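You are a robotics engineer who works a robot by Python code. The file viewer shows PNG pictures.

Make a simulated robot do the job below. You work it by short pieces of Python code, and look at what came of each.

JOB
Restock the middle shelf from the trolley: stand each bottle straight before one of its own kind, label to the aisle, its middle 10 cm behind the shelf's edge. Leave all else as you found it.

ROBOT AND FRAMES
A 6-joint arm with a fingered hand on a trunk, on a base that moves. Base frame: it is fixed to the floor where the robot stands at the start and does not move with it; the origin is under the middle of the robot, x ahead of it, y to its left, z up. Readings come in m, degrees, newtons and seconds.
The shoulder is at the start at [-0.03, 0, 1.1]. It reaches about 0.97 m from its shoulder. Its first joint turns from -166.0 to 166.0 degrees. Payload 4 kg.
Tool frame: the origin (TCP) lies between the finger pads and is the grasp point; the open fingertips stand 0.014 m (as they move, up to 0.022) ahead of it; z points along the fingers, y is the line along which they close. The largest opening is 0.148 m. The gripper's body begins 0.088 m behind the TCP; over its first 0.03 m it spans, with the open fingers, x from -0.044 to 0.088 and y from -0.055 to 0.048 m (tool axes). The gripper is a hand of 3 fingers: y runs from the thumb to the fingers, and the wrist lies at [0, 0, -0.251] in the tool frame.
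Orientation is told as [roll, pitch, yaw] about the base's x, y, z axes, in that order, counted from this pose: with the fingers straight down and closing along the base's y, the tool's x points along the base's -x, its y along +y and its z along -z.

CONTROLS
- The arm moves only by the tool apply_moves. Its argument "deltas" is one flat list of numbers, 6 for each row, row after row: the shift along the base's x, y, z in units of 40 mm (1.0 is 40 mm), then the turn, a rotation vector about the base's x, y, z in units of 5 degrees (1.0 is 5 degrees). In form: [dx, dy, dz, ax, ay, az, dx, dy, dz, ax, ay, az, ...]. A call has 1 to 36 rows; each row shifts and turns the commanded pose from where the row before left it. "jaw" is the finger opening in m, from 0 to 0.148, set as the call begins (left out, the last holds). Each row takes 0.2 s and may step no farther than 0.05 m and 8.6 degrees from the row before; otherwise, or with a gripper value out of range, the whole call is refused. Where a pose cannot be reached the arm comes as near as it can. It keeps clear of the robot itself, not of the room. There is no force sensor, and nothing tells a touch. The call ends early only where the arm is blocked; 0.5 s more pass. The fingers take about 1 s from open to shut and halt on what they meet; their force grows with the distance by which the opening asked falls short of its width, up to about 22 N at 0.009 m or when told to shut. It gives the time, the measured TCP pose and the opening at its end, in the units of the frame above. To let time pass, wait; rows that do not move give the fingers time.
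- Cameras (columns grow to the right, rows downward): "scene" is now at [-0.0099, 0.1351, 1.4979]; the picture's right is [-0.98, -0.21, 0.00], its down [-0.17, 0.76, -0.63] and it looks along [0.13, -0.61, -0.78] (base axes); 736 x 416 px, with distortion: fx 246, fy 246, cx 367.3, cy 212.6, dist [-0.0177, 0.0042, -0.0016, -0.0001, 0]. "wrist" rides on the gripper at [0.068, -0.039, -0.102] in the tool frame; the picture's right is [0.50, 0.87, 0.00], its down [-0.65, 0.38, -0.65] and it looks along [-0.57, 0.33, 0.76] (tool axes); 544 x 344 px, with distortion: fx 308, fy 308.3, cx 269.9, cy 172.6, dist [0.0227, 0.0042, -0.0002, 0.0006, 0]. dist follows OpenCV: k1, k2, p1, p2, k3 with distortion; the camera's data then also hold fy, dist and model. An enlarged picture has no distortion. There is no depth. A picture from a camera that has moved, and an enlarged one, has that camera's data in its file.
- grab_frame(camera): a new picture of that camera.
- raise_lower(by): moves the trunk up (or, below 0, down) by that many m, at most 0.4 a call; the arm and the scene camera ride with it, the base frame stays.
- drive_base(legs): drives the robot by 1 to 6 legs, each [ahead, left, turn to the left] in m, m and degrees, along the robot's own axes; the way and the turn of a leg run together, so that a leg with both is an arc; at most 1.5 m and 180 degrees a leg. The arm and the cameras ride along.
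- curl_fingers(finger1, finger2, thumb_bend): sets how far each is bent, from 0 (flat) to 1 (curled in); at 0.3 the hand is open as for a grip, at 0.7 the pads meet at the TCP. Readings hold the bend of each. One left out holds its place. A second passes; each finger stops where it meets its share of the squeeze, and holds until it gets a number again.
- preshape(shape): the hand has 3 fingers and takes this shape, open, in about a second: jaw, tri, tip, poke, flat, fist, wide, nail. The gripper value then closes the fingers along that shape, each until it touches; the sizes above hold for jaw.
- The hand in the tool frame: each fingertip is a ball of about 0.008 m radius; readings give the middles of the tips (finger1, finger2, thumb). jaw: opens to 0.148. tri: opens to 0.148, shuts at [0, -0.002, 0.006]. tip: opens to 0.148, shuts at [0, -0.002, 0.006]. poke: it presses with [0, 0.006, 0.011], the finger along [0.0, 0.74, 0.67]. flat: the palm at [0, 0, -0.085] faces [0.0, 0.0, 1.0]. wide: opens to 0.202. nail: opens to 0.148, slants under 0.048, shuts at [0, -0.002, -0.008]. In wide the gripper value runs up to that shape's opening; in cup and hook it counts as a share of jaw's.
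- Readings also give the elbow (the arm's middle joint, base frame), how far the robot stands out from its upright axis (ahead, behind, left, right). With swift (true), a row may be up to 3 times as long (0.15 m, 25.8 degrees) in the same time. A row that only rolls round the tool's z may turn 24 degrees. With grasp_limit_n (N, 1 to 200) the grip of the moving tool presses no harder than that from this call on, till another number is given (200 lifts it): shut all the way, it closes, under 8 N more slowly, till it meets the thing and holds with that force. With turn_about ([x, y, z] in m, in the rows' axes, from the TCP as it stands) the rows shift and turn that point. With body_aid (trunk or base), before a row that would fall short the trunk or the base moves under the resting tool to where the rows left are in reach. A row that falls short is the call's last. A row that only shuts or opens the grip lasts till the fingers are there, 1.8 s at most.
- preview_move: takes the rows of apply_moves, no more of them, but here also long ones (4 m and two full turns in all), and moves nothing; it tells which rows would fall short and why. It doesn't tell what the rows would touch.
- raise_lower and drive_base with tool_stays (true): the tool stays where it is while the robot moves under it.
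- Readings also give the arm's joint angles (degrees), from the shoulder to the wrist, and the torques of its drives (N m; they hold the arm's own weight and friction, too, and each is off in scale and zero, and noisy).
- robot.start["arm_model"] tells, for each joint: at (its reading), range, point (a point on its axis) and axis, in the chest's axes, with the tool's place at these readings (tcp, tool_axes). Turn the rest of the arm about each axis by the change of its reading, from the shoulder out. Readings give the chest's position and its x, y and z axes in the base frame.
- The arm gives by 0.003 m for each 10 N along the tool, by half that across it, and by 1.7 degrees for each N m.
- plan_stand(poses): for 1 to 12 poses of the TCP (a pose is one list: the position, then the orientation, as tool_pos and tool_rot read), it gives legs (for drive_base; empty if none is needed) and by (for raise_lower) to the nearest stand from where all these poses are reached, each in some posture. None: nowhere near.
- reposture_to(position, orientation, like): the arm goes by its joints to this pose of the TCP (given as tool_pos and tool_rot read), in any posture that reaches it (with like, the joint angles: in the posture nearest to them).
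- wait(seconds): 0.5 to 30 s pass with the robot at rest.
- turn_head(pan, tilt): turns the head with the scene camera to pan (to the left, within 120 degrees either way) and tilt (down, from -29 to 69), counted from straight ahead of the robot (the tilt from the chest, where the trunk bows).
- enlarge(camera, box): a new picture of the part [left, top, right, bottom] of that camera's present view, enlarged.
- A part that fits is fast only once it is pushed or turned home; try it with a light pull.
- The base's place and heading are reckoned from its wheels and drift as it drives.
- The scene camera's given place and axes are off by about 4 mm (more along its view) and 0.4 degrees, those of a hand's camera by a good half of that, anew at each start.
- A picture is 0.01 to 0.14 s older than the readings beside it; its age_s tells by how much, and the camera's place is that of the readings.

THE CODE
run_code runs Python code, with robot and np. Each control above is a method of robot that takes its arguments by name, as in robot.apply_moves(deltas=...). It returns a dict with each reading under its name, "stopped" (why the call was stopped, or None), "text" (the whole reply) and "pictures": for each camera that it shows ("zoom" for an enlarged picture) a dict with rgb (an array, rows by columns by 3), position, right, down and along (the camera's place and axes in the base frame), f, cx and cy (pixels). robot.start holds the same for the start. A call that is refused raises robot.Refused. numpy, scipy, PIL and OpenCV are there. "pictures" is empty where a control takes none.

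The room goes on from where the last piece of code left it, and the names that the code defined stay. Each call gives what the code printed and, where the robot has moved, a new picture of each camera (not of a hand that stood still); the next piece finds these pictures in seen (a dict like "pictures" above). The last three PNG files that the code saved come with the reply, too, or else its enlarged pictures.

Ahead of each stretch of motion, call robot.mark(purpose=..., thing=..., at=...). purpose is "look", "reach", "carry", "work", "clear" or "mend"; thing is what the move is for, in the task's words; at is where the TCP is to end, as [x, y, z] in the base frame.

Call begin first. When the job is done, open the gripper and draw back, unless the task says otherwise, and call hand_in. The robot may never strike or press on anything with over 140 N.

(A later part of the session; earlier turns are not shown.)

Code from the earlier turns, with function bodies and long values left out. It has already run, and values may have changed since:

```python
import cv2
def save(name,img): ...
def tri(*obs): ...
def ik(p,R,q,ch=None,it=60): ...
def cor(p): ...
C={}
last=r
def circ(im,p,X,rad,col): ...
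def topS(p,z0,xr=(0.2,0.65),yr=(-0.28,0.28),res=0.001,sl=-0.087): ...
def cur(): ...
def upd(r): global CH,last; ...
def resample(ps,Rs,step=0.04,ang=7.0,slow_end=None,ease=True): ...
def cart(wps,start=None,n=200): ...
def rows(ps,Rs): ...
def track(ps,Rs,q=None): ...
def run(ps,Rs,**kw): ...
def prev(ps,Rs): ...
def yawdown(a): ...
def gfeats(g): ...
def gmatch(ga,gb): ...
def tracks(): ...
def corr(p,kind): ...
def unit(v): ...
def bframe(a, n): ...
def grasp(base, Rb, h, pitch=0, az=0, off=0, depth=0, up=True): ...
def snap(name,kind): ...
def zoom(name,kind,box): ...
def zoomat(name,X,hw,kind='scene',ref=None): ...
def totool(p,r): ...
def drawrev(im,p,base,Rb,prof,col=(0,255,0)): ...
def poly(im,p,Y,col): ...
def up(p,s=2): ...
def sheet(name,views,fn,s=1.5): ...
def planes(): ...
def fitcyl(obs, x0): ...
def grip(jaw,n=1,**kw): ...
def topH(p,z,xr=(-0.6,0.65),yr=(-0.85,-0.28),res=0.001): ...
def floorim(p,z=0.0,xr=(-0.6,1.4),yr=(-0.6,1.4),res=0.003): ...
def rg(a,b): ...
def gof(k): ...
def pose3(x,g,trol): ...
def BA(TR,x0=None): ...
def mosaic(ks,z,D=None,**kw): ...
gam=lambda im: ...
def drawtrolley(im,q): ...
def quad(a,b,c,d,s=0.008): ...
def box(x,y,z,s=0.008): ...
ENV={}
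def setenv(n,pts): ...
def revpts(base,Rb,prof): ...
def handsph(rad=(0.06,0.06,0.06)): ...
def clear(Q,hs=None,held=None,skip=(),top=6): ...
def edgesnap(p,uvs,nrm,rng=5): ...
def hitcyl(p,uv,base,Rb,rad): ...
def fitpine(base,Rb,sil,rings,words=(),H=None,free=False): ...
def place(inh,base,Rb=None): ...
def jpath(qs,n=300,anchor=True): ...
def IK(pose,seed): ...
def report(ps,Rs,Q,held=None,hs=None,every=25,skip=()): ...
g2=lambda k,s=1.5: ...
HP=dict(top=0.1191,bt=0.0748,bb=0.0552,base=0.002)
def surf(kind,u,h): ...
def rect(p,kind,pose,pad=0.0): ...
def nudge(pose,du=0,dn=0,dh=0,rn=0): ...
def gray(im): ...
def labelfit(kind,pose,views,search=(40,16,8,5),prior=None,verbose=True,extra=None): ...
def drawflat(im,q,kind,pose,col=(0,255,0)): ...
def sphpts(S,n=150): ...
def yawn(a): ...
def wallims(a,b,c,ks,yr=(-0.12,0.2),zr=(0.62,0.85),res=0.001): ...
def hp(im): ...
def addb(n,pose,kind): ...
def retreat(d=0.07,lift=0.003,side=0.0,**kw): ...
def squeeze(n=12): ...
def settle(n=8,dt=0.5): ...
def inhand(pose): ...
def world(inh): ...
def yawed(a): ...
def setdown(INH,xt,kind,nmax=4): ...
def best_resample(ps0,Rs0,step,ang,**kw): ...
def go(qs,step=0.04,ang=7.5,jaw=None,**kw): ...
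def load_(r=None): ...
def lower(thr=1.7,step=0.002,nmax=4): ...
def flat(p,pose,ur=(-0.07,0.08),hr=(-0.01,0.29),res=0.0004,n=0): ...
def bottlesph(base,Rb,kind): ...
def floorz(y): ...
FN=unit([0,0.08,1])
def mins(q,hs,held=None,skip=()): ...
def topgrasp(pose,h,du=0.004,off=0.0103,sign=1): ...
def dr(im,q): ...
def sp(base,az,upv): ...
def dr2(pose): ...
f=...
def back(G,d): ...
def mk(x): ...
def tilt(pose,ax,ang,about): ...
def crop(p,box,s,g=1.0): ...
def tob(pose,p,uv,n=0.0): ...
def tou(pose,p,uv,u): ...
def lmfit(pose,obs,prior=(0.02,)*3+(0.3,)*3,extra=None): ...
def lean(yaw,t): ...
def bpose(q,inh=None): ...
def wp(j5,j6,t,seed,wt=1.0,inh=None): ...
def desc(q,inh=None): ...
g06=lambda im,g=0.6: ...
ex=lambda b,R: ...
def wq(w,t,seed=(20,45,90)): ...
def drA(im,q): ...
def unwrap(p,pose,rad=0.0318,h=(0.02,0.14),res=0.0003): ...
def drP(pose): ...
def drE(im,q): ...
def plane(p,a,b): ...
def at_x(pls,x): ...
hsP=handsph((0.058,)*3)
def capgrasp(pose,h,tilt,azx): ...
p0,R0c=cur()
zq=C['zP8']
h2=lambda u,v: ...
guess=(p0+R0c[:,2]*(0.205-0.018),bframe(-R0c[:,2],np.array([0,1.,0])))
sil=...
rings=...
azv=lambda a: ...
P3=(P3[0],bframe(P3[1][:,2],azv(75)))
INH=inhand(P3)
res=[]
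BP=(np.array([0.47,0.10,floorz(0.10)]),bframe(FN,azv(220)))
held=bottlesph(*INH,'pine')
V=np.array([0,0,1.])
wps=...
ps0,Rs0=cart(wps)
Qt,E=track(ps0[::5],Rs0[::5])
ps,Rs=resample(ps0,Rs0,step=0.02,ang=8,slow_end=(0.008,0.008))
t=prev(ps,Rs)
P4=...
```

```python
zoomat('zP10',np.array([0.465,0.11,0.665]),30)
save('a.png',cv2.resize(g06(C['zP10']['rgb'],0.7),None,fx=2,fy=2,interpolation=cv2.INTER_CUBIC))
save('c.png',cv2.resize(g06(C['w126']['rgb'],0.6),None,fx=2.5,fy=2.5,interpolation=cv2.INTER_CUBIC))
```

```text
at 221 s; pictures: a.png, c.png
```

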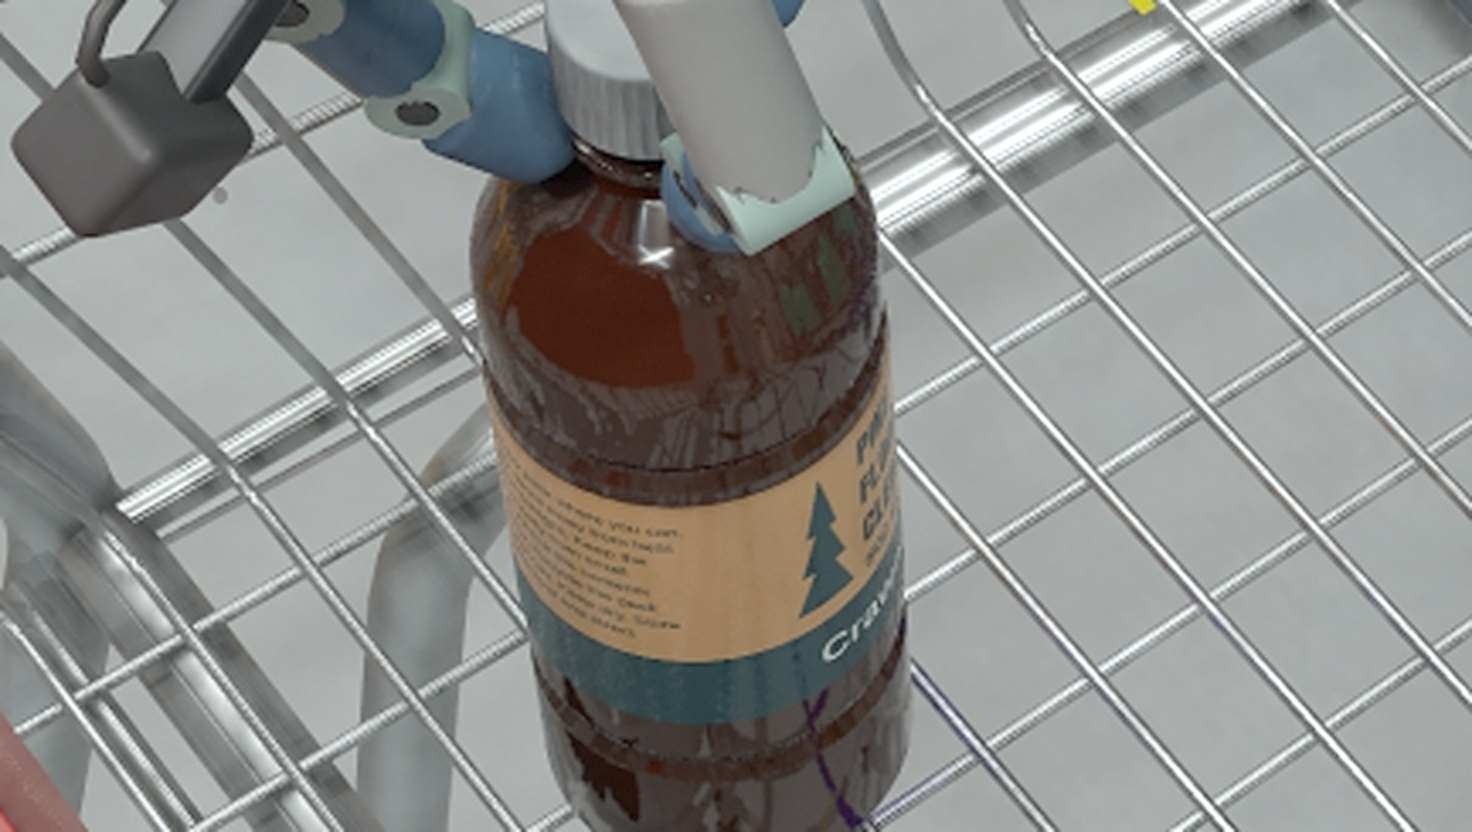

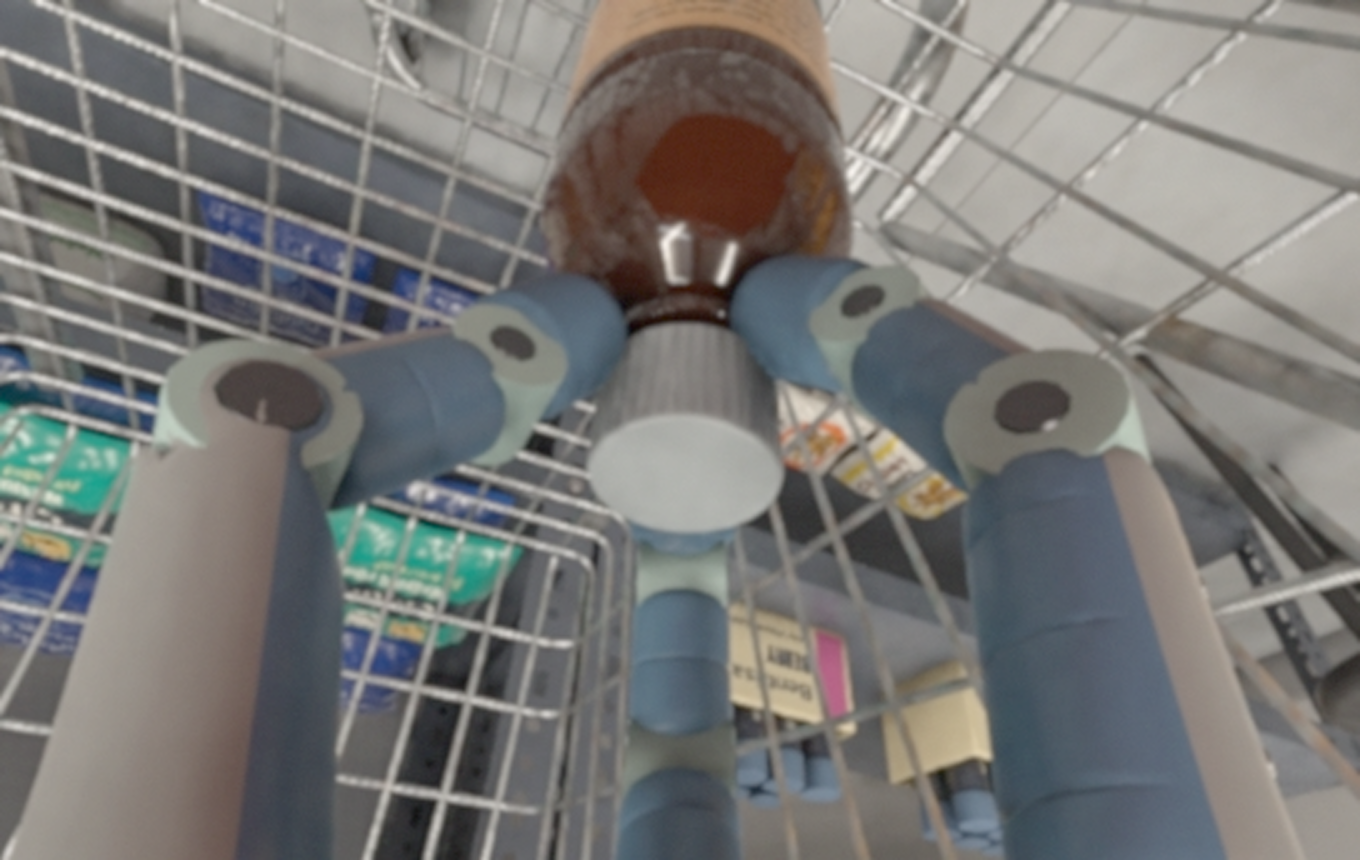

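```python
zq=C['zP10'];wq_=C['w126'];w25=lambda u,v:(u/2.5-0.3,v/2.5-0.3)
sil=[(zq,h2(*a)) for a in [(490,400),(516,560),(531,650),(890,340),(903,540),(911,680)]]+[(wq_,w25(*a)) for a in [(569,103),(597,5),(836,110),(818,5)]]
rings=[('top',zq,h2(*a)) for a in [(520,457),(600,495),(690,506),(800,476),(860,425)]]+[('bt',zq,h2(*a)) for a in [(560,622),(690,662),(800,634),(870,580)]]+[('bb',zq,h2(*a)) for a in [(600,708),(700,725),(830,682)]]+[('top',wq_,w25(*a)) for a in [(700,27),(620,52),(790,54)]]
P4=fitpine(*P4,sil,rings,H=HP);print(P4,'cap',P4[0]+P4[1][:,2]*0.205,cur()[0])
print(tri((wq_,w25(686,473)),(C['zP9'],((1170-816)/1.109,130/1.109))))
sheet('a.png',[wq_,zq],drP(P4),s=1.5)
print('above floor',P4[0][2]-floorz(P4[0][1]))
```

```text
rms 0.6162624626182075 rad 0.03221666183241461 {'top': np.float64(0.11905389722826674), 'bt': np.float64(0.07477585164498413), 'bb': np.float64(0.05526851482591395), 'base': np.float64(0.002)}
(array([0.466, 0.121, 0.571]), array([[-0.637, -0.77 ,  0.021],
       [ 0.77 , -0.637, -0.03 ],
       [ 0.036, -0.003,  0.999]])) cap [0.47  0.115 0.776] [0.466 0.118 0.764]
(array([0.469, 0.118, 0.781]), array([0.001, 0.001]))
above floor -4.179368066725697e-05
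at 221 s; pictures: a.png
```

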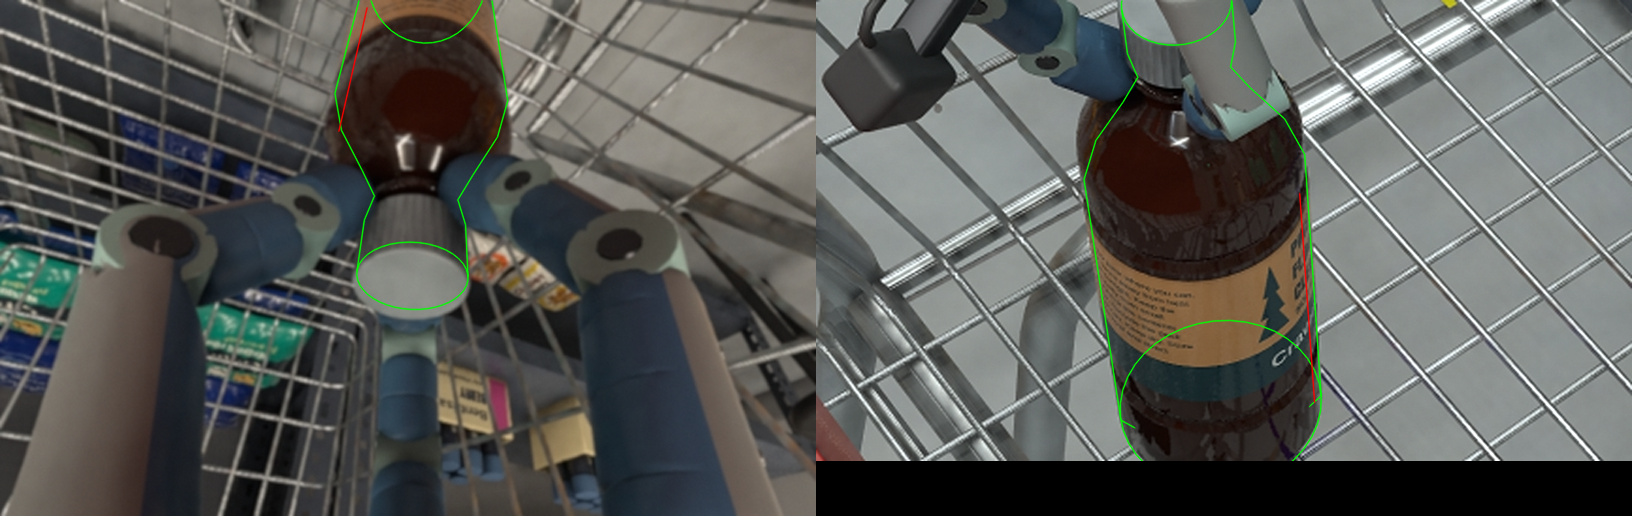

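```python
t0=last['joint torques'][1]
for i in range(4):
    r=upd(robot.apply_moves(deltas=[0,0,-0.003/0.04,0,0,0]));print(r['clock'],r['tool_pos'],r['joint torques'],r['bend'])
    if r['joint torques'][1]>t0+1.8: break
snap('w127','wrist');zoomat('zP11',np.array([0.465,0.11,0.665]),34)
save('a.png',cv2.resize(g06(C['zP11']['rgb'],0.7),None,fx=2,fy=2,interpolation=cv2.INTER_CUBIC))
```

```text
221.3 [0.4663, 0.1173, 0.7602] [1.46, -24.88, -0.75, -5.17, -0.16, -0.1, -0.1] [0.63, 0.62, 0.63]
221.9 [0.4654, 0.1166, 0.7588] [1.11, -21.12, -0.85, -4.19, -0.27, 0.0, 0.03] [0.63, 0.62, 0.64]
at 222 s; pictures: scene, wrist, a.png
```

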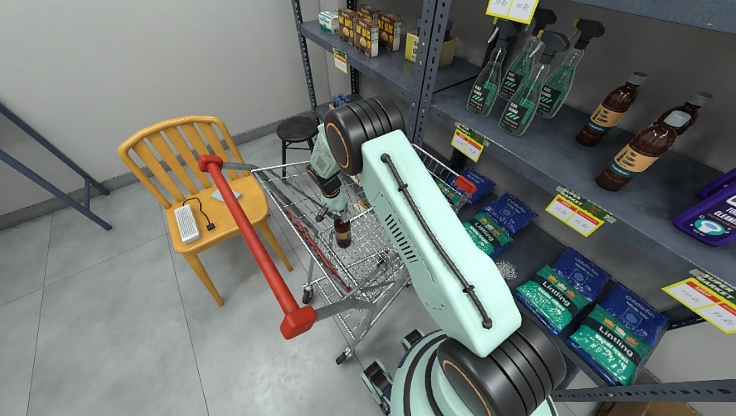

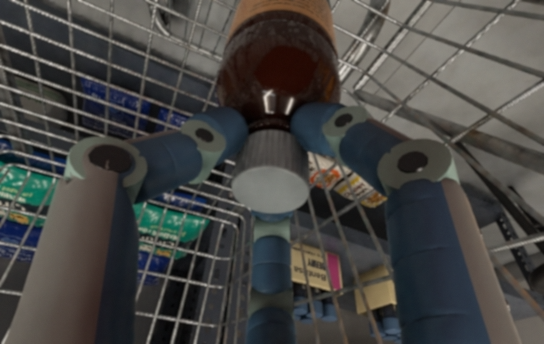

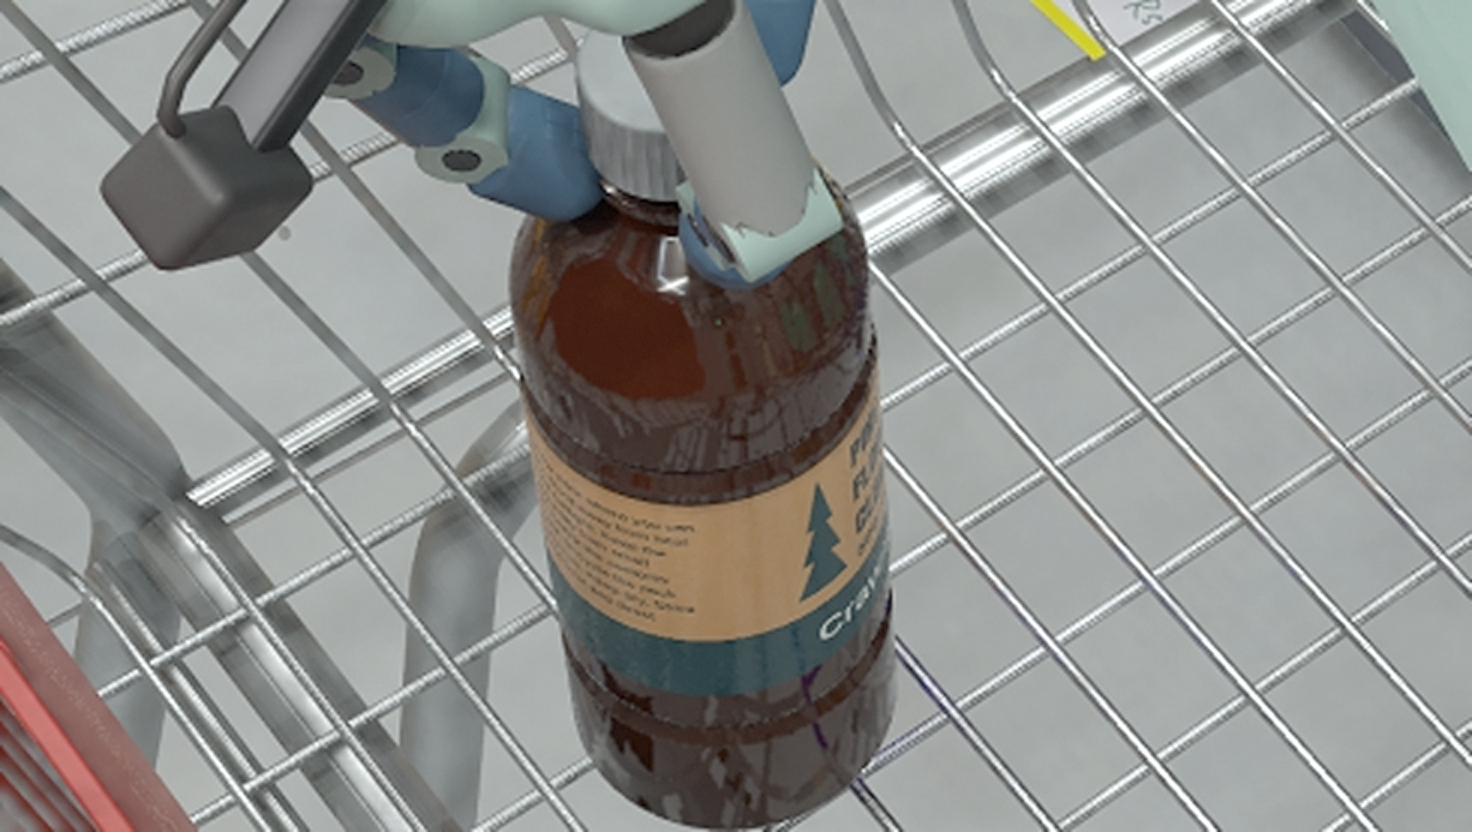

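```python
r=upd(robot.apply_moves(deltas=[0,0.008/0.04,-0.0005/0.04,0,0,0, 0,0.009/0.04,-0.001/0.04,0,0,0]));print(r['clock'],r['tool_pos'],r['joint torques'],r['bend'])
p0,R0c=cur()
robot.mark(purpose="clear",thing="pine floor cleaner bottle",at=[float(v) for v in p0+[0,0,0.05]])
r=grip(0.075);print(r['clock'],r['fingertips'],r['joint torques']);r=settle(2)
snap('w128','wrist');zoomat('zP12',np.array([0.465,0.115,0.67]),36)
save('a.png',cv2.resize(g06(C['zP12']['rgb'],0.7),None,fx=2,fy=2,interpolation=cv2.INTER_CUBIC))
save('c.png',cv2.resize(g06(C['w128']['rgb'],0.6),None,fx=2.5,fy=2.5,interpolation=cv2.INTER_CUBIC))
```

```text
222.8 [0.466, 0.134, 0.7557] [1.69, -22.73, -1.0, -4.37, -0.14, 0.25, -0.05] [0.64, 0.63, 0.64]
223.9 [[0.0397, 0.023, 0.0055], [-0.0388, 0.0224, 0.0067], [0.0004, -0.0457, 0.0057]] [1.21, -22.66, -0.92, -4.24, -0.17, -0.01, -0.01]
224.4 [[0.0397, 0.023, 0.0055], [-0.0402, 0.0237, 0.0056], [0.0004, -0.0457, 0.0057]] [0.49, 0.49, 0.5] 0.0752
at 224 s; pictures: scene, wrist, a.png, c.png
```

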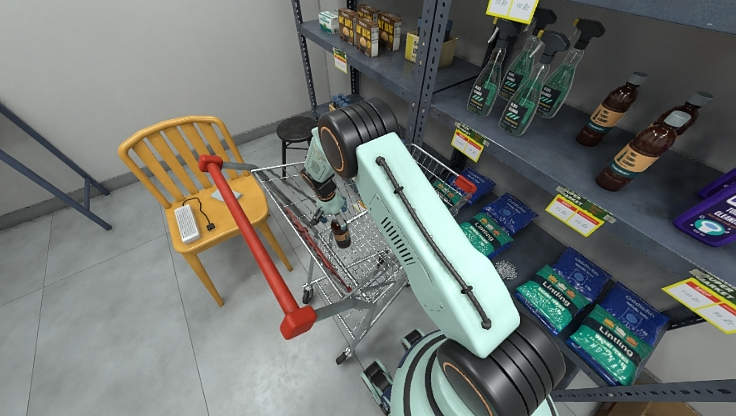

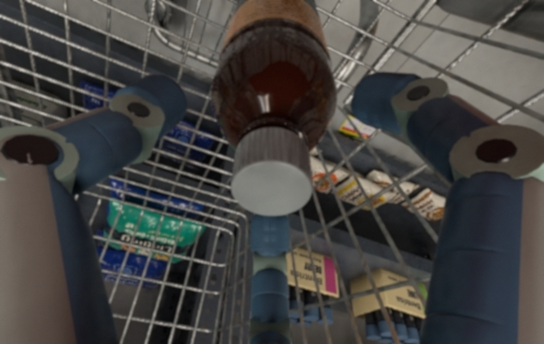

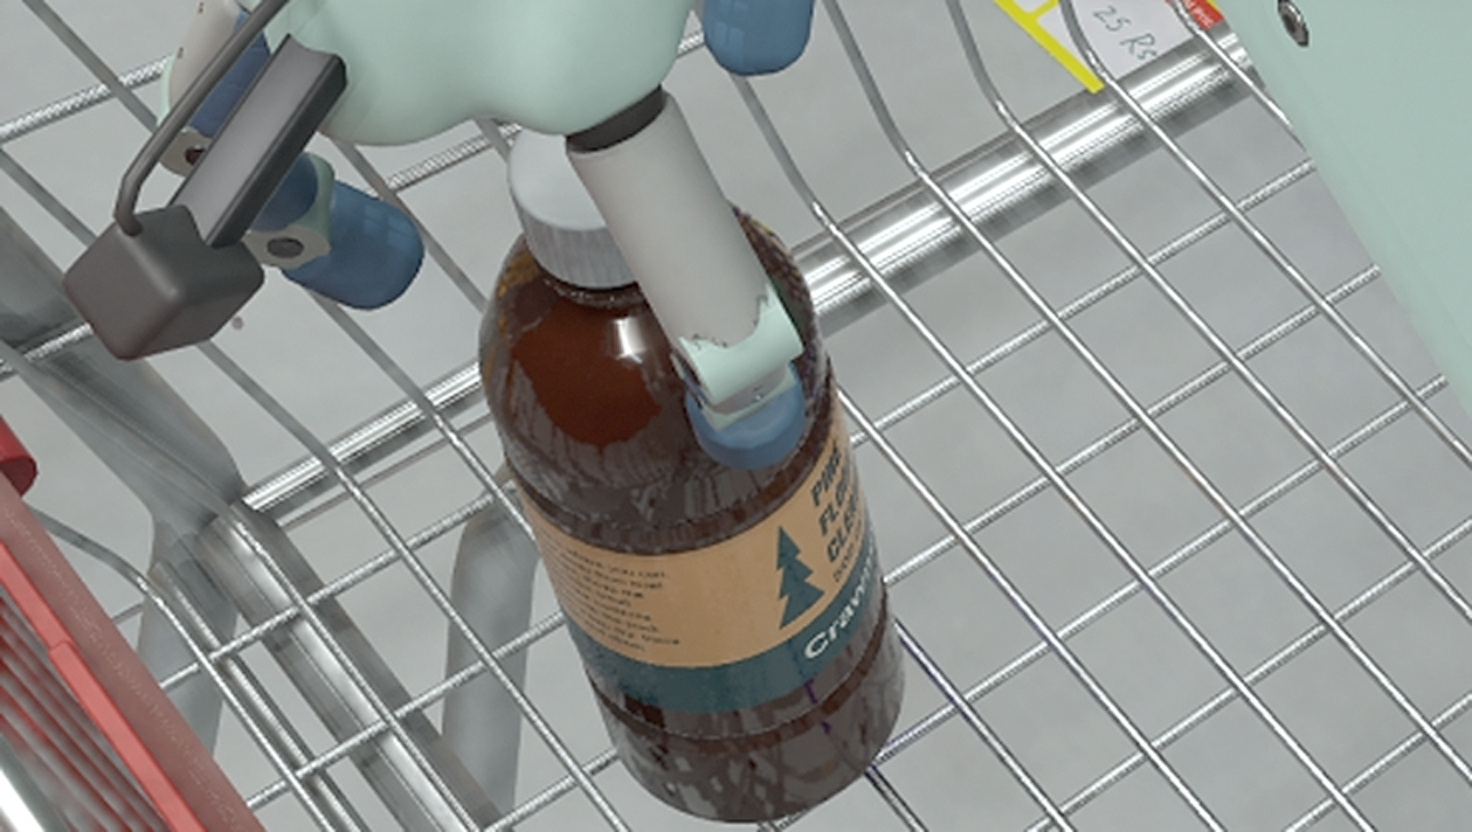

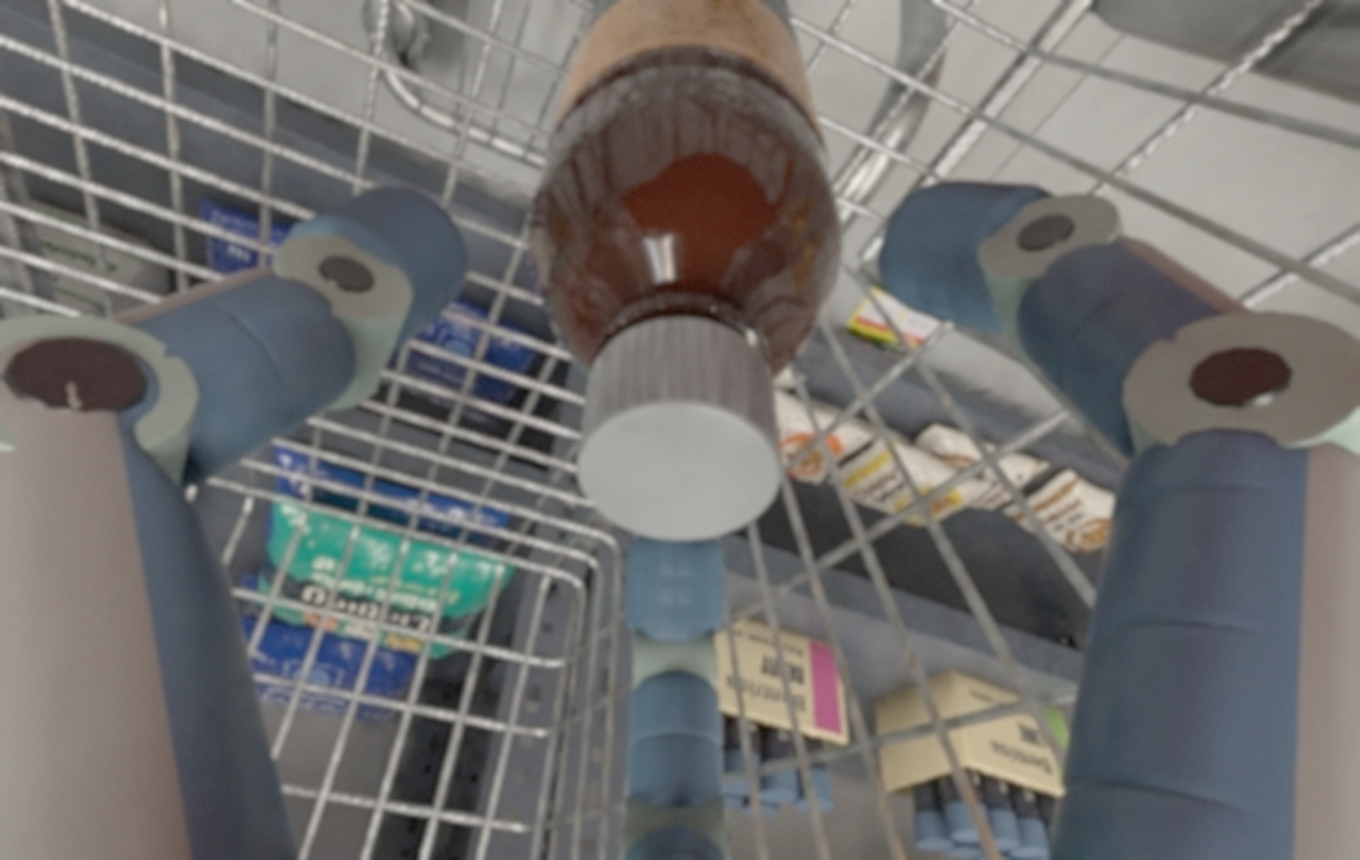

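```python
zq=C['zP12'];wq_=C['w128']
sil=[(zq,h2(*a)) for a in [(516,490),(570,620),(606,720),(838,400),(876,550),(899,650)]]+[(wq_,w25(*a)) for a in [(561,110),(590,20),(820,122),(792,25)]]
rings=[('top',zq,h2(*a)) for a in [(560,533),(640,553),(720,541),(790,497),(825,445)]]+[('bt',zq,h2(*a)) for a in [(610,648),(690,668),(780,646),(850,580)]]+[('bb',zq,h2(*a)) for a in [(640,704),(710,713),(810,682)]]+[('top',wq_,w25(*a)) for a in [(690,46),(610,70),(778,76)]]+[('base',zq,h2(*a)) for a in [(660,800),(750,823),(850,785)]]
P5=fitpine(P4[0],bframe(FN,azv(220)),sil,rings,H=HP);print(P5,'cap',P5[0]+P5[1][:,2]*0.205)
cp=tri((wq_,w25(678,472)),(zq,h2(572,178)));print(cp)
P5=(P5[0],bframe(P5[1][:,2],azv(0)))
save('b.png',unwrap(zq,P5))
sheet('a.png',[wq_,zq],drP(P5),s=1.5)
```

```text
rms 0.41000853212143396 rad 0.03220037946658643 {'top': np.float64(0.1192121759026555), 'bt': np.float64(0.07466657582410394), 'bb': np.float64(0.05515392952715948), 'base': np.float64(0.0020659744885537703)}
(array([0.467, 0.119, 0.566]), array([[-0.614, -0.79 ,  0.005],
       [ 0.787, -0.611,  0.083],
       [-0.062,  0.055,  0.997]])) cap [0.468 0.136 0.77 ]
(array([0.463, 0.143, 0.778]), array([0.001, 0.001]))
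at 224 s; pictures: b.png, a.png
```

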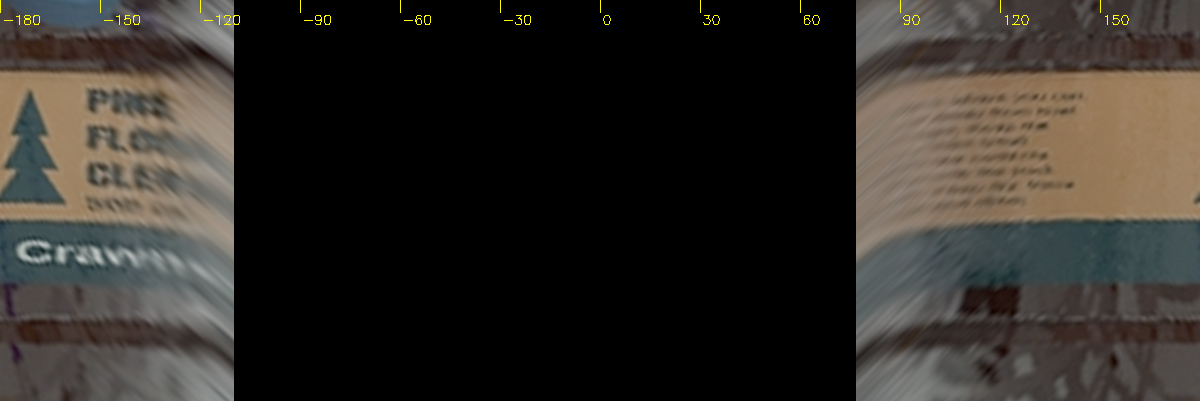

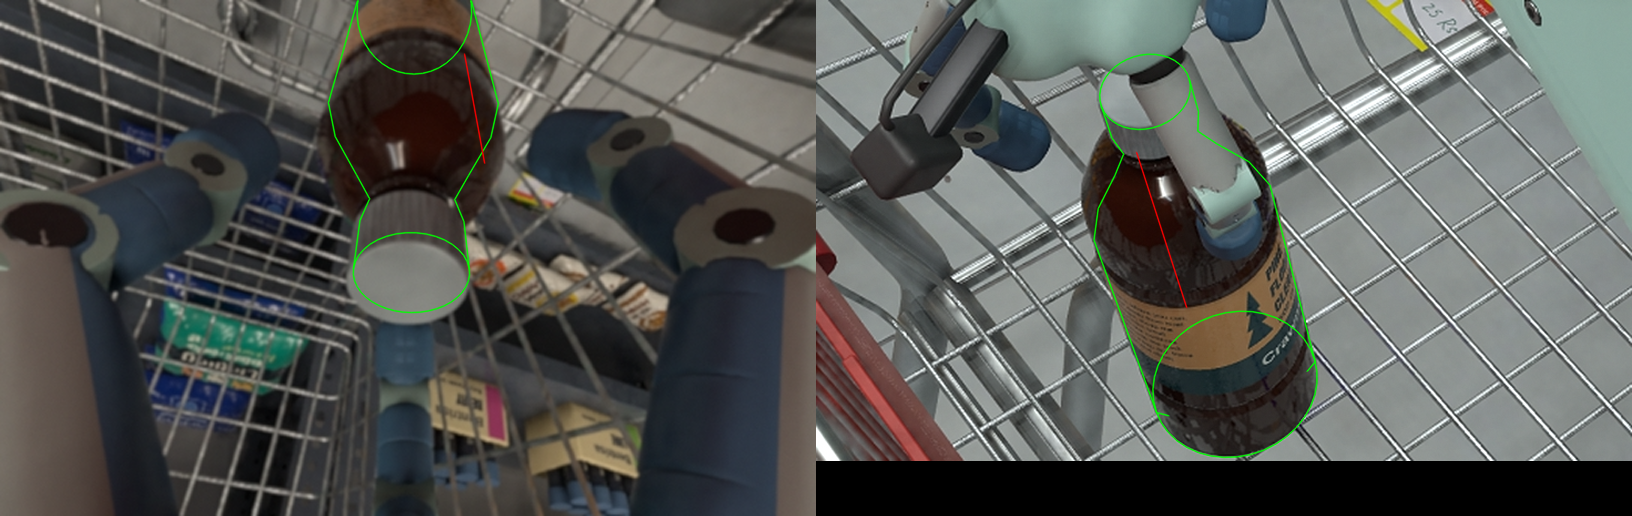

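```python
P5=(np.array([0.465,0.1205,0.570]),bframe(np.array([0.003,0.085,0.996]),azv(222)));addb('pineS',P5,'pine')
qn=np.array(last['joint angles'],float);p0,R0c=cur()
L2=(p0+P5[1][:,2]*0.045,R0c);q2=IK(L2,qn)
GP=grasp(*P5,0.086,12,12,0.0165,0.0105);qg=IK(GP,[27,85,0,65,-82,-72,110])
PRE=back(grasp(*P5,0.088,19,12,0.0165,0.0105),0.066);qp=IK(PRE,qg)
W3=grasp(*P5,0.17,28,3,0.0165,-0.066);q3=IK(W3,qp)
print(qn,q2.round(0),q3.round(0),qp.round(0),qg.round(0))
mid=[wq(w,np.array(t)) for w,t in (([-22,14,30.],(0.462,0.115,0.825)),([-42,-12,62.],(0.447,0.085,0.815)),([-64,-36,90.],(0.437,0.075,0.785)))]
qs=[q2]+mid+[q3,qp]
ps0,Rs0,Q=jpath(qs,anchor=False);report(ps0,Rs0,Q,hs=handsph((0.0585,)*3),every=20)
print(f(mins(qg,hsP)))
```

```text
[  1.2  50.3   0.   84.6 -14.4  36.4  13.5] [  1.  45.   0.  86. -13.  40.  13.] [ 31.  60.   0. 102. -80. -61.  99.] [ 32.  77.   0.  79. -90. -71. 105.] [ 26.  86.   0.  68. -84. -75. 107.]
clear: fore-near 11@51, fing-pineS 19@59, hand-flap 25@0, hand-rear 39@0, hand-near 49@51, fing-floor 59@59
[  1.  45.   0.  86. -13.  40.  13.] [0.466 0.138 0.801] [ 0.011 -0.152 -0.988]
[  2.  41.   0.  94. -16.  30.  18.] [0.466 0.132 0.816] [ 0.127 -0.144 -0.981]
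[  3.  37.   0. 100. -19.  21.  24.] [0.465 0.122 0.826] [ 0.232 -0.137 -0.963]
[  5.  36.   0. 105. -23.  12.  32.] [0.461 0.113 0.823] [ 0.313 -0.12  -0.942]
[  7.  36.   0. 110. -29.   4.  41.] [0.45  0.102 0.814] [ 0.372 -0.094 -0.924]
[ 10.  36.   0. 114. -36.  -5.  52.] [0.441 0.092 0.809] [ 0.43  -0.052 -0.901]
[ 13.  36.   0. 115. -42. -13.  63.] [0.448 0.084 0.816] [ 0.507  0.005 -0.862]
[ 16.  37.   0. 115. -49. -20.  73.] [0.456 0.077 0.817] [ 0.567  0.073 -0.82 ]
[ 20.  40.   0. 115. -57. -27.  82.] [0.45  0.073 0.804] [ 0.589  0.158 -0.792]
[ 23.  43.   0. 114. -63. -35.  89.] [0.439 0.074 0.787] [ 0.596  0.256 -0.761]
[ 26.  47.   0. 113. -69. -43.  93.] [0.432 0.077 0.775] [ 0.609  0.361 -0.706]
[ 29.  52.   0. 109. -74. -51.  96.] [0.431 0.074 0.765] [ 0.629  0.461 -0.626]
[ 31.  58.   0. 104. -79. -59.  98.] [0.431 0.074 0.751] [ 0.631  0.552 -0.545]
[ 32.  64.   0.  97. -83. -64. 101.] [0.431 0.082 0.731] [ 0.607  0.632 -0.482]
[ 32.  70.   0.  89. -87. -68. 103.] [0.439 0.082 0.709] [ 0.582  0.692 -0.426]
[ 32.  77.   0.  79. -90. -71. 105.] [0.448 0.078 0.684] [ 0.556  0.733 -0.391]
fing-pineS 2, fing-floor 30, hand-pineS 39, upper-near 42
at 224 s; pictures: none, as the robot has not moved
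```

```python
GP=grasp(*P5,0.086,11,12,0.0165,0.008);qg=IK(GP,[27,85,0,65,-82,-72,110])
PRE=back(grasp(*P5,0.09,20,13,0.0165,0.008),0.066);qp=IK(PRE,qg)
W3=grasp(*P5,0.165,32,11,0.0165,-0.064);q3=IK(W3,qp)
print(q3.round(0),qp.round(0),qg.round(0))
mid=[wq(w,np.array(t)) for w,t in (([-24,15,31.],(0.466,0.115,0.822)),([-47,-12,64.],(0.458,0.085,0.815)),([-70,-35,90.],(0.448,0.07,0.79)))]
qs=[q2]+mid+[q3,qp]
hs65=handsph((0.0655,)*3)
ps0,Rs0,Q=jpath(qs,anchor=False);report(ps0,Rs0,Q,hs=hs65,every=30)
ps1,Rs1=cart([back(grasp(*P5,0.088,15,12.5,0.0165,0.008),0.03),GP],start=PRE);Qt,E=track(ps1[::10],Rs1[::10],qp);clear(Qt,hs65)
```

```text
[ 31.  61.   0.  94. -93. -58. 108.] [ 32.  76.   0.  79. -92. -70. 106.] [ 27.  86.   0.  67. -84. -76. 107.]
clear: hand-flap 25@0, fing-pineS 25@59, fore-near 33@59, hand-rear 39@0, fing-flap 56@0, fing-floor 56@59
[  1.  45.   0.  86. -13.  40.  13.] [0.466 0.138 0.801] [ 0.011 -0.152 -0.988]
[  2.  39.   0.  96. -18.  26.  22.] [0.467 0.127 0.819] [ 0.176 -0.151 -0.973]
[  4.  37.   0. 104. -25.  13.  33.] [0.465 0.113 0.82 ] [ 0.311 -0.13  -0.942]
[  8.  37.   0. 110. -36.  -0.  49.] [0.454 0.096 0.81 ] [ 0.409 -0.077 -0.909]
[ 13.  36.   0. 113. -48. -13.  65.] [0.459 0.084 0.816] [ 0.517  0.018 -0.856]
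[ 19.  39.   0. 113. -59. -25.  79.] [0.463 0.071 0.812] [ 0.582  0.141 -0.801]
[ 24.  44.   0. 111. -70. -35.  90.] [0.447 0.07  0.789] [ 0.583  0.292 -0.758]
[ 27.  50.   0. 106. -83. -45. 100.] [0.439 0.076 0.77 ] [ 0.551  0.459 -0.697]
[ 30.  58.   0.  97. -92. -55. 107.] [0.438 0.074 0.747] [ 0.509  0.596 -0.621]
[ 31.  66.   0.  89. -93. -63. 108.] [0.445 0.074 0.722] [ 0.523  0.679 -0.515]
[ 32.  76.   0.  79. -92. -70. 106.] [0.448 0.077 0.687] [ 0.539  0.737 -0.408]
clear: fing-pineS 7@19, fing-floor 24@19, fore-near 31@0, upper-near 41@19, hand-pineS 45@19, fing-rear 62@19
at 224 s; pictures: none, as the robot has not moved
```

```python
robot.mark(purpose="clear",thing="pine floor cleaner bottle",at=[float(v) for v in L2[0]])
ps,Rs=resample(*cart([L2]),step=0.023)
r=run(ps,Rs,jaw=0.115)
qn=np.array(last['joint angles'],float)
robot.mark(purpose="reach",thing="pine floor cleaner bottle",at=[float(v) for v in GP[0]])
r=go([qn]+mid+[q3,qp],step=0.04,ang=7.5,slow_end=(0.02,0.02))
snap('w129','wrist');zoomat('zP13',np.array([0.46,0.10,0.68]),42)
sheet('a.png',[C['w129'],C['zP13']],drP(P5),s=1.5)
save('c.png',cv2.resize(g06(C['w129']['rgb'],0.6),None,fx=2.5,fy=2.5,interpolation=cv2.INTER_CUBIC))
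```

```text
err [-1.135 -0.826 -0.737] [ 0.1   -0.005 -0.   ]
16 in reach
err [-0.346  0.814  0.882] [ 0.133 -0.034 -0.032]
228.6 [32.0, 75.6, 0.0, 79.6, -91.8, -70.3, 106.0] planned [ 32.  76.   0.  79. -92. -70. 106.] [2.79, -23.0, -1.04, -2.13, 0.29, -0.87, -0.03] [[0.0562, 0.0323, 0.0059], [-0.0574, 0.0331, 0.006], [-0.0003, -0.0662, 0.0056]]
at 229 s; pictures: scene, wrist, a.png, c.png
```

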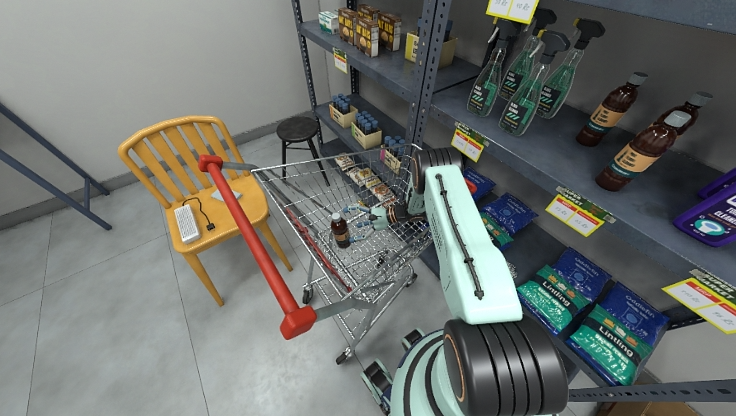

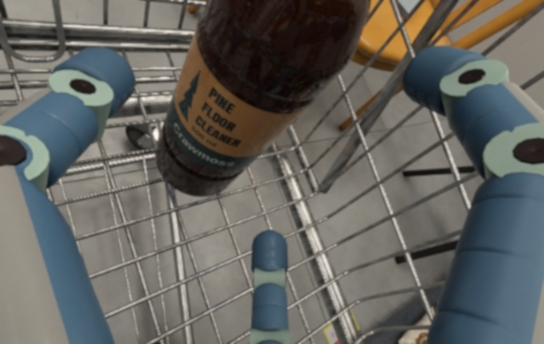

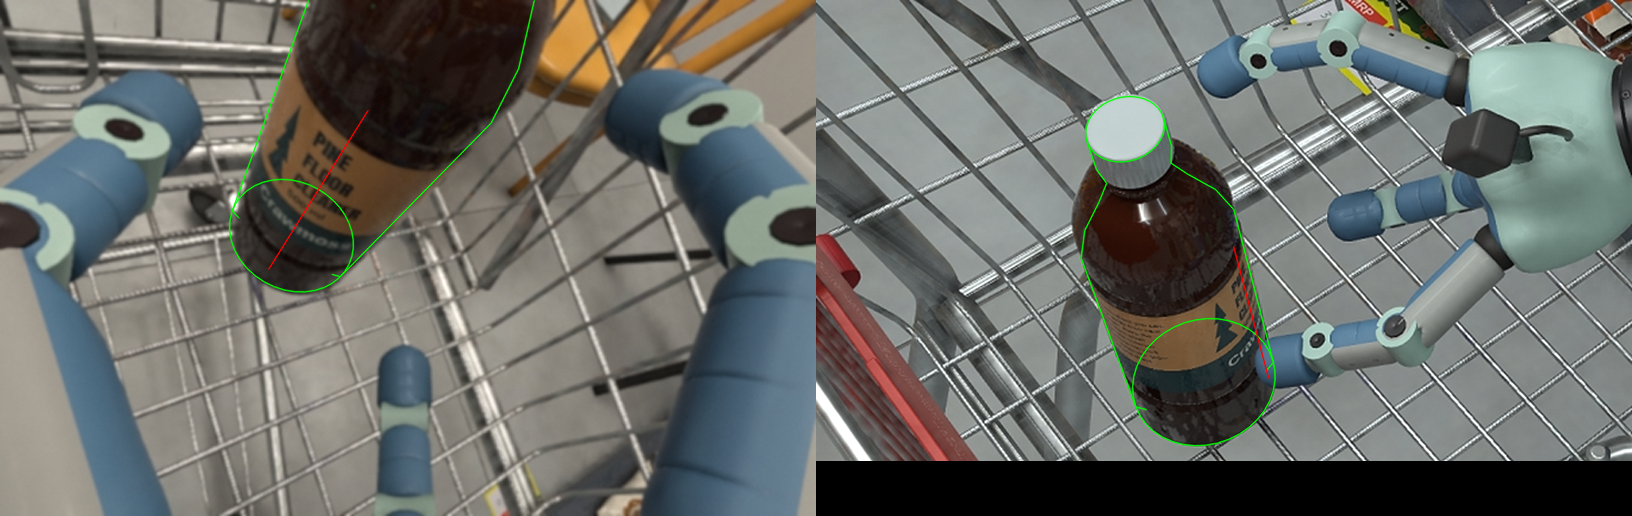

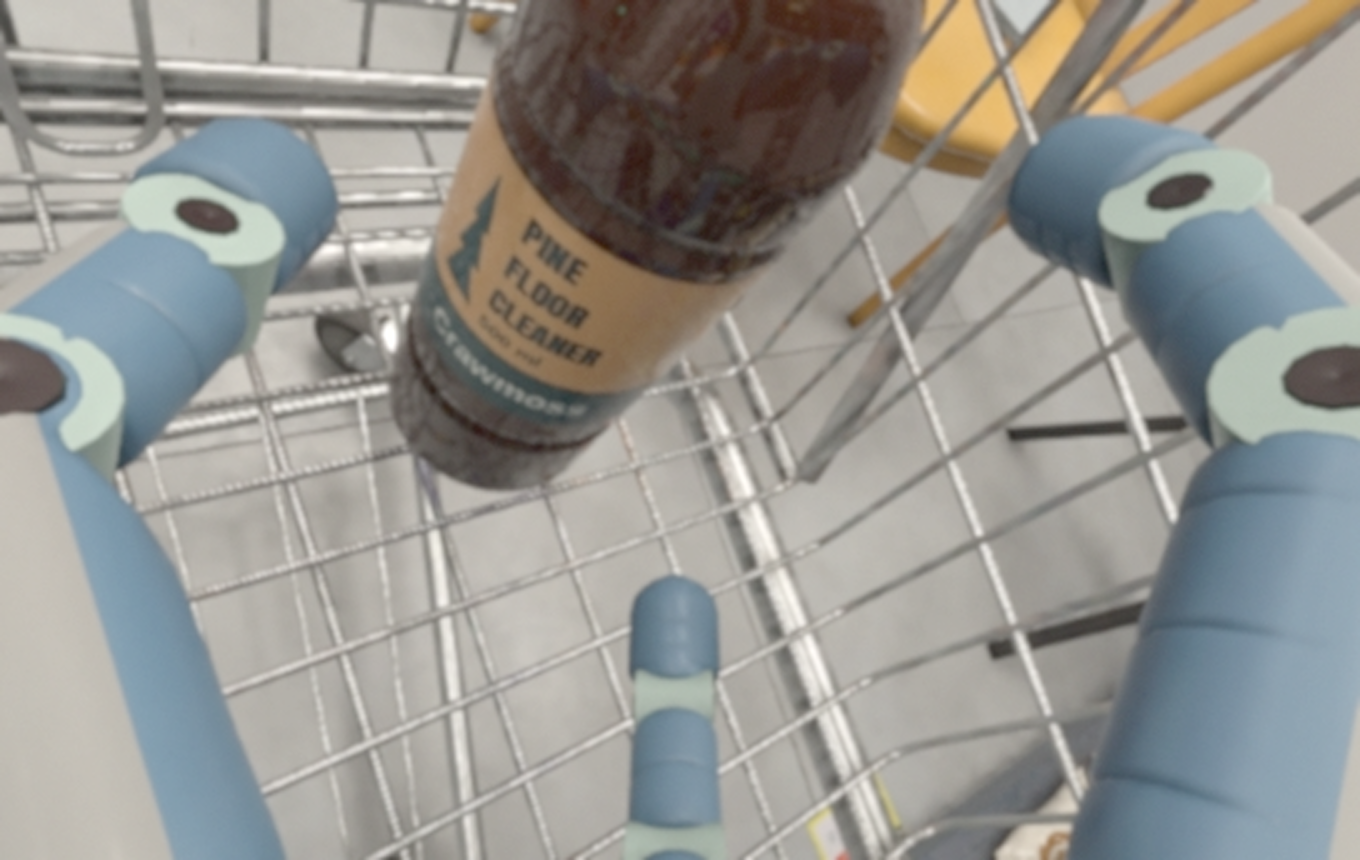

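```python
wq_=C['w129'];zq=C['zP12']
sil=[(zq,h2(*a)) for a in [(516,490),(570,620),(606,720),(838,400),(876,550),(899,650)]]+[(wq_,w25(*a)) for a in [(478,115),(436,235),(402,345),(745,295),(650,388),(590,445)]]
rings=[('top',zq,h2(*a)) for a in [(560,533),(640,553),(720,541),(790,497),(825,445)]]+[('bt',zq,h2(*a)) for a in [(610,648),(690,668),(780,646),(850,580)]]+[('top',wq_,w25(*a)) for a in [(505,140),(550,205),(620,260),(700,284)]]+[('bt',wq_,w25(*a)) for a in [(445,290),(500,355),(590,393)]]+[('base',wq_,w25(*a)) for a in [(420,455),(490,489)]]
P6=fitpine(*P5,sil,rings,words=[(wq_,w25(435,318),w25(587,410))],H=HP);print(P6,np.degrees(np.arctan2(P6[1][1,1],P6[1][0,1]))%360)
P6[0][2]+=0.0
addb('pineS',P6,'pine')
azl=np.degrees(np.arctan2(P6[1][1,1],P6[1][0,1]))%360;dz=234-azl
GP=grasp(*P6,0.086,11,dz,0.0165,0.008)
ps1,Rs1=cart([back(grasp(*P6,0.088,15,dz+0.5,0.0165,0.008),0.03),GP]);Qt,E=track(ps1[::10],Rs1[::10]);clear(Qt,hs65)
ps,Rs=resample(ps1,Rs1,step=0.02,ang=4);t=prev(ps,Rs);print(len(ps),t)
if t.startswith('every') and np.linalg.norm(P6[0]-P5[0])<0.008:
    r=run(ps,Rs);print(r['clock'],r['joint angles'],r['joint torques'],load_())
    snap('w130','wrist');zoomat('zP14',np.array([0.46,0.10,0.68]),42)
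    sheet('a.png',[C['w130'],C['zP14']],drP(P6),s=1.5)
```

```text
rms 0.46248709070093647 rad 0.03218103594013712 {'top': np.float64(0.11934541192424214), 'bt': np.float64(0.0745217934791082), 'bb': np.float64(0.0552), 'base': np.float64(0.0020319478264439563)}
(array([0.467, 0.119, 0.567]), array([[-0.671, -0.741, -0.005],
       [ 0.738, -0.669,  0.088],
       [-0.069,  0.055,  0.996]])) 222.07160747739593
clear: fing-pineS 7@19, fing-floor 22@19, fore-near 30@0, upper-near 36@19, hand-pineS 45@19, hand-floor 61@19
6 every row is in reach
fingertips at the last pose, as now bent (base frame): [[0.522, 0.122, 0.709], [0.51, 0.094, 0.599], [0.436, 0.166, 0.648]]
err [ 1.036 -1.723  0.975] [-0.079  0.18  -0.016]
230.1 [26.7, 87.0, 0.0, 65.6, -84.2, -76.2, 107.3] [2.8, -22.28, -1.13, -2.87, 0.36, -0.97, -0.02] (1.074684090913834, array([ 0.329, -0.905]))
at 230 s; pictures: scene, wrist, a.png
```

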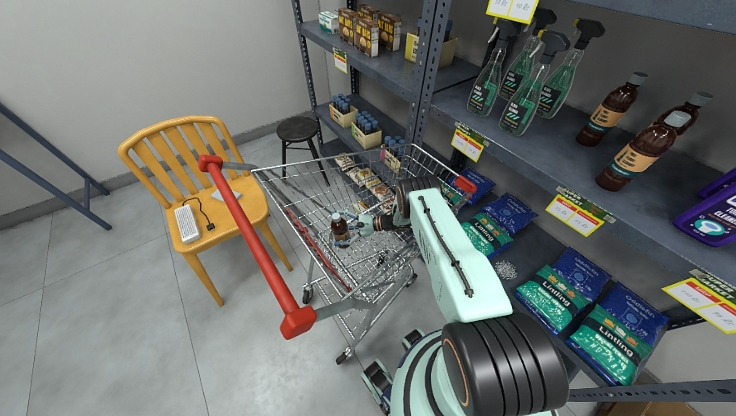

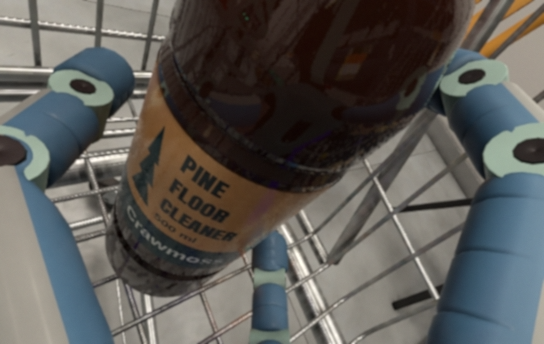

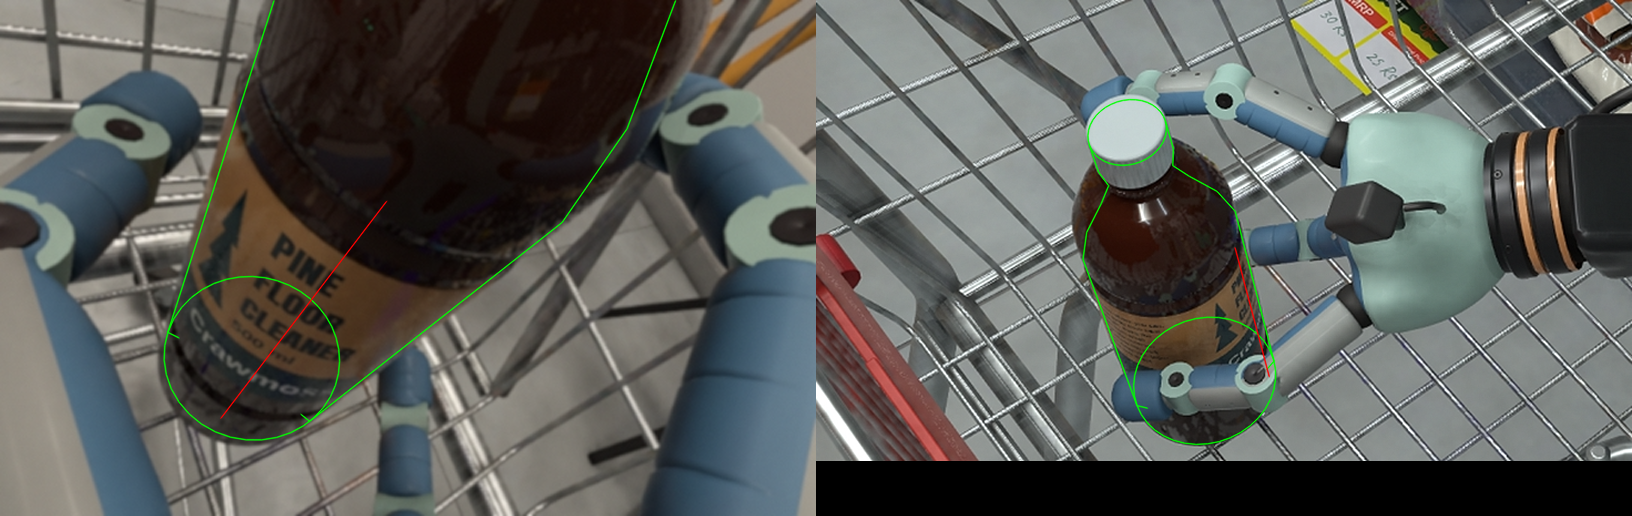

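```python
r=upd(robot.curl_fingers(finger1=0.545,finger2=0.55,thumb_bend=0.51));print(r['clock'],r['fingertips'],r['bend'],load_())
r=settle(6);print(load_())
snap('w131','wrist');zoomat('zP15',np.array([0.46,0.10,0.68]),42)
sheet('a.png',[C['w131'],C['zP15']],drP(P6),s=1.5)
```

```text
231.3 [[0.0329, 0.021, 0.0059], [-0.0349, 0.0227, 0.0072], [-0.0006, -0.0457, 0.0058]] [0.54, 0.52, 0.5] (0.9720727860907507, array([ 0.327, -0.905]))
231.8 [[0.0334, 0.0188, 0.006], [-0.0327, 0.0236, 0.0059], [-0.0006, -0.0457, 0.0058]] [0.54, 0.52, 0.5] 0.0572
232.3 [[0.0334, 0.0188, 0.006], [-0.0327, 0.0236, 0.0059], [-0.0006, -0.0457, 0.0058]] [0.54, 0.52, 0.5] 0.0572
(1.2068646247055732, array([ 0.325, -0.906]))
at 232 s; pictures: scene, wrist, a.png
```

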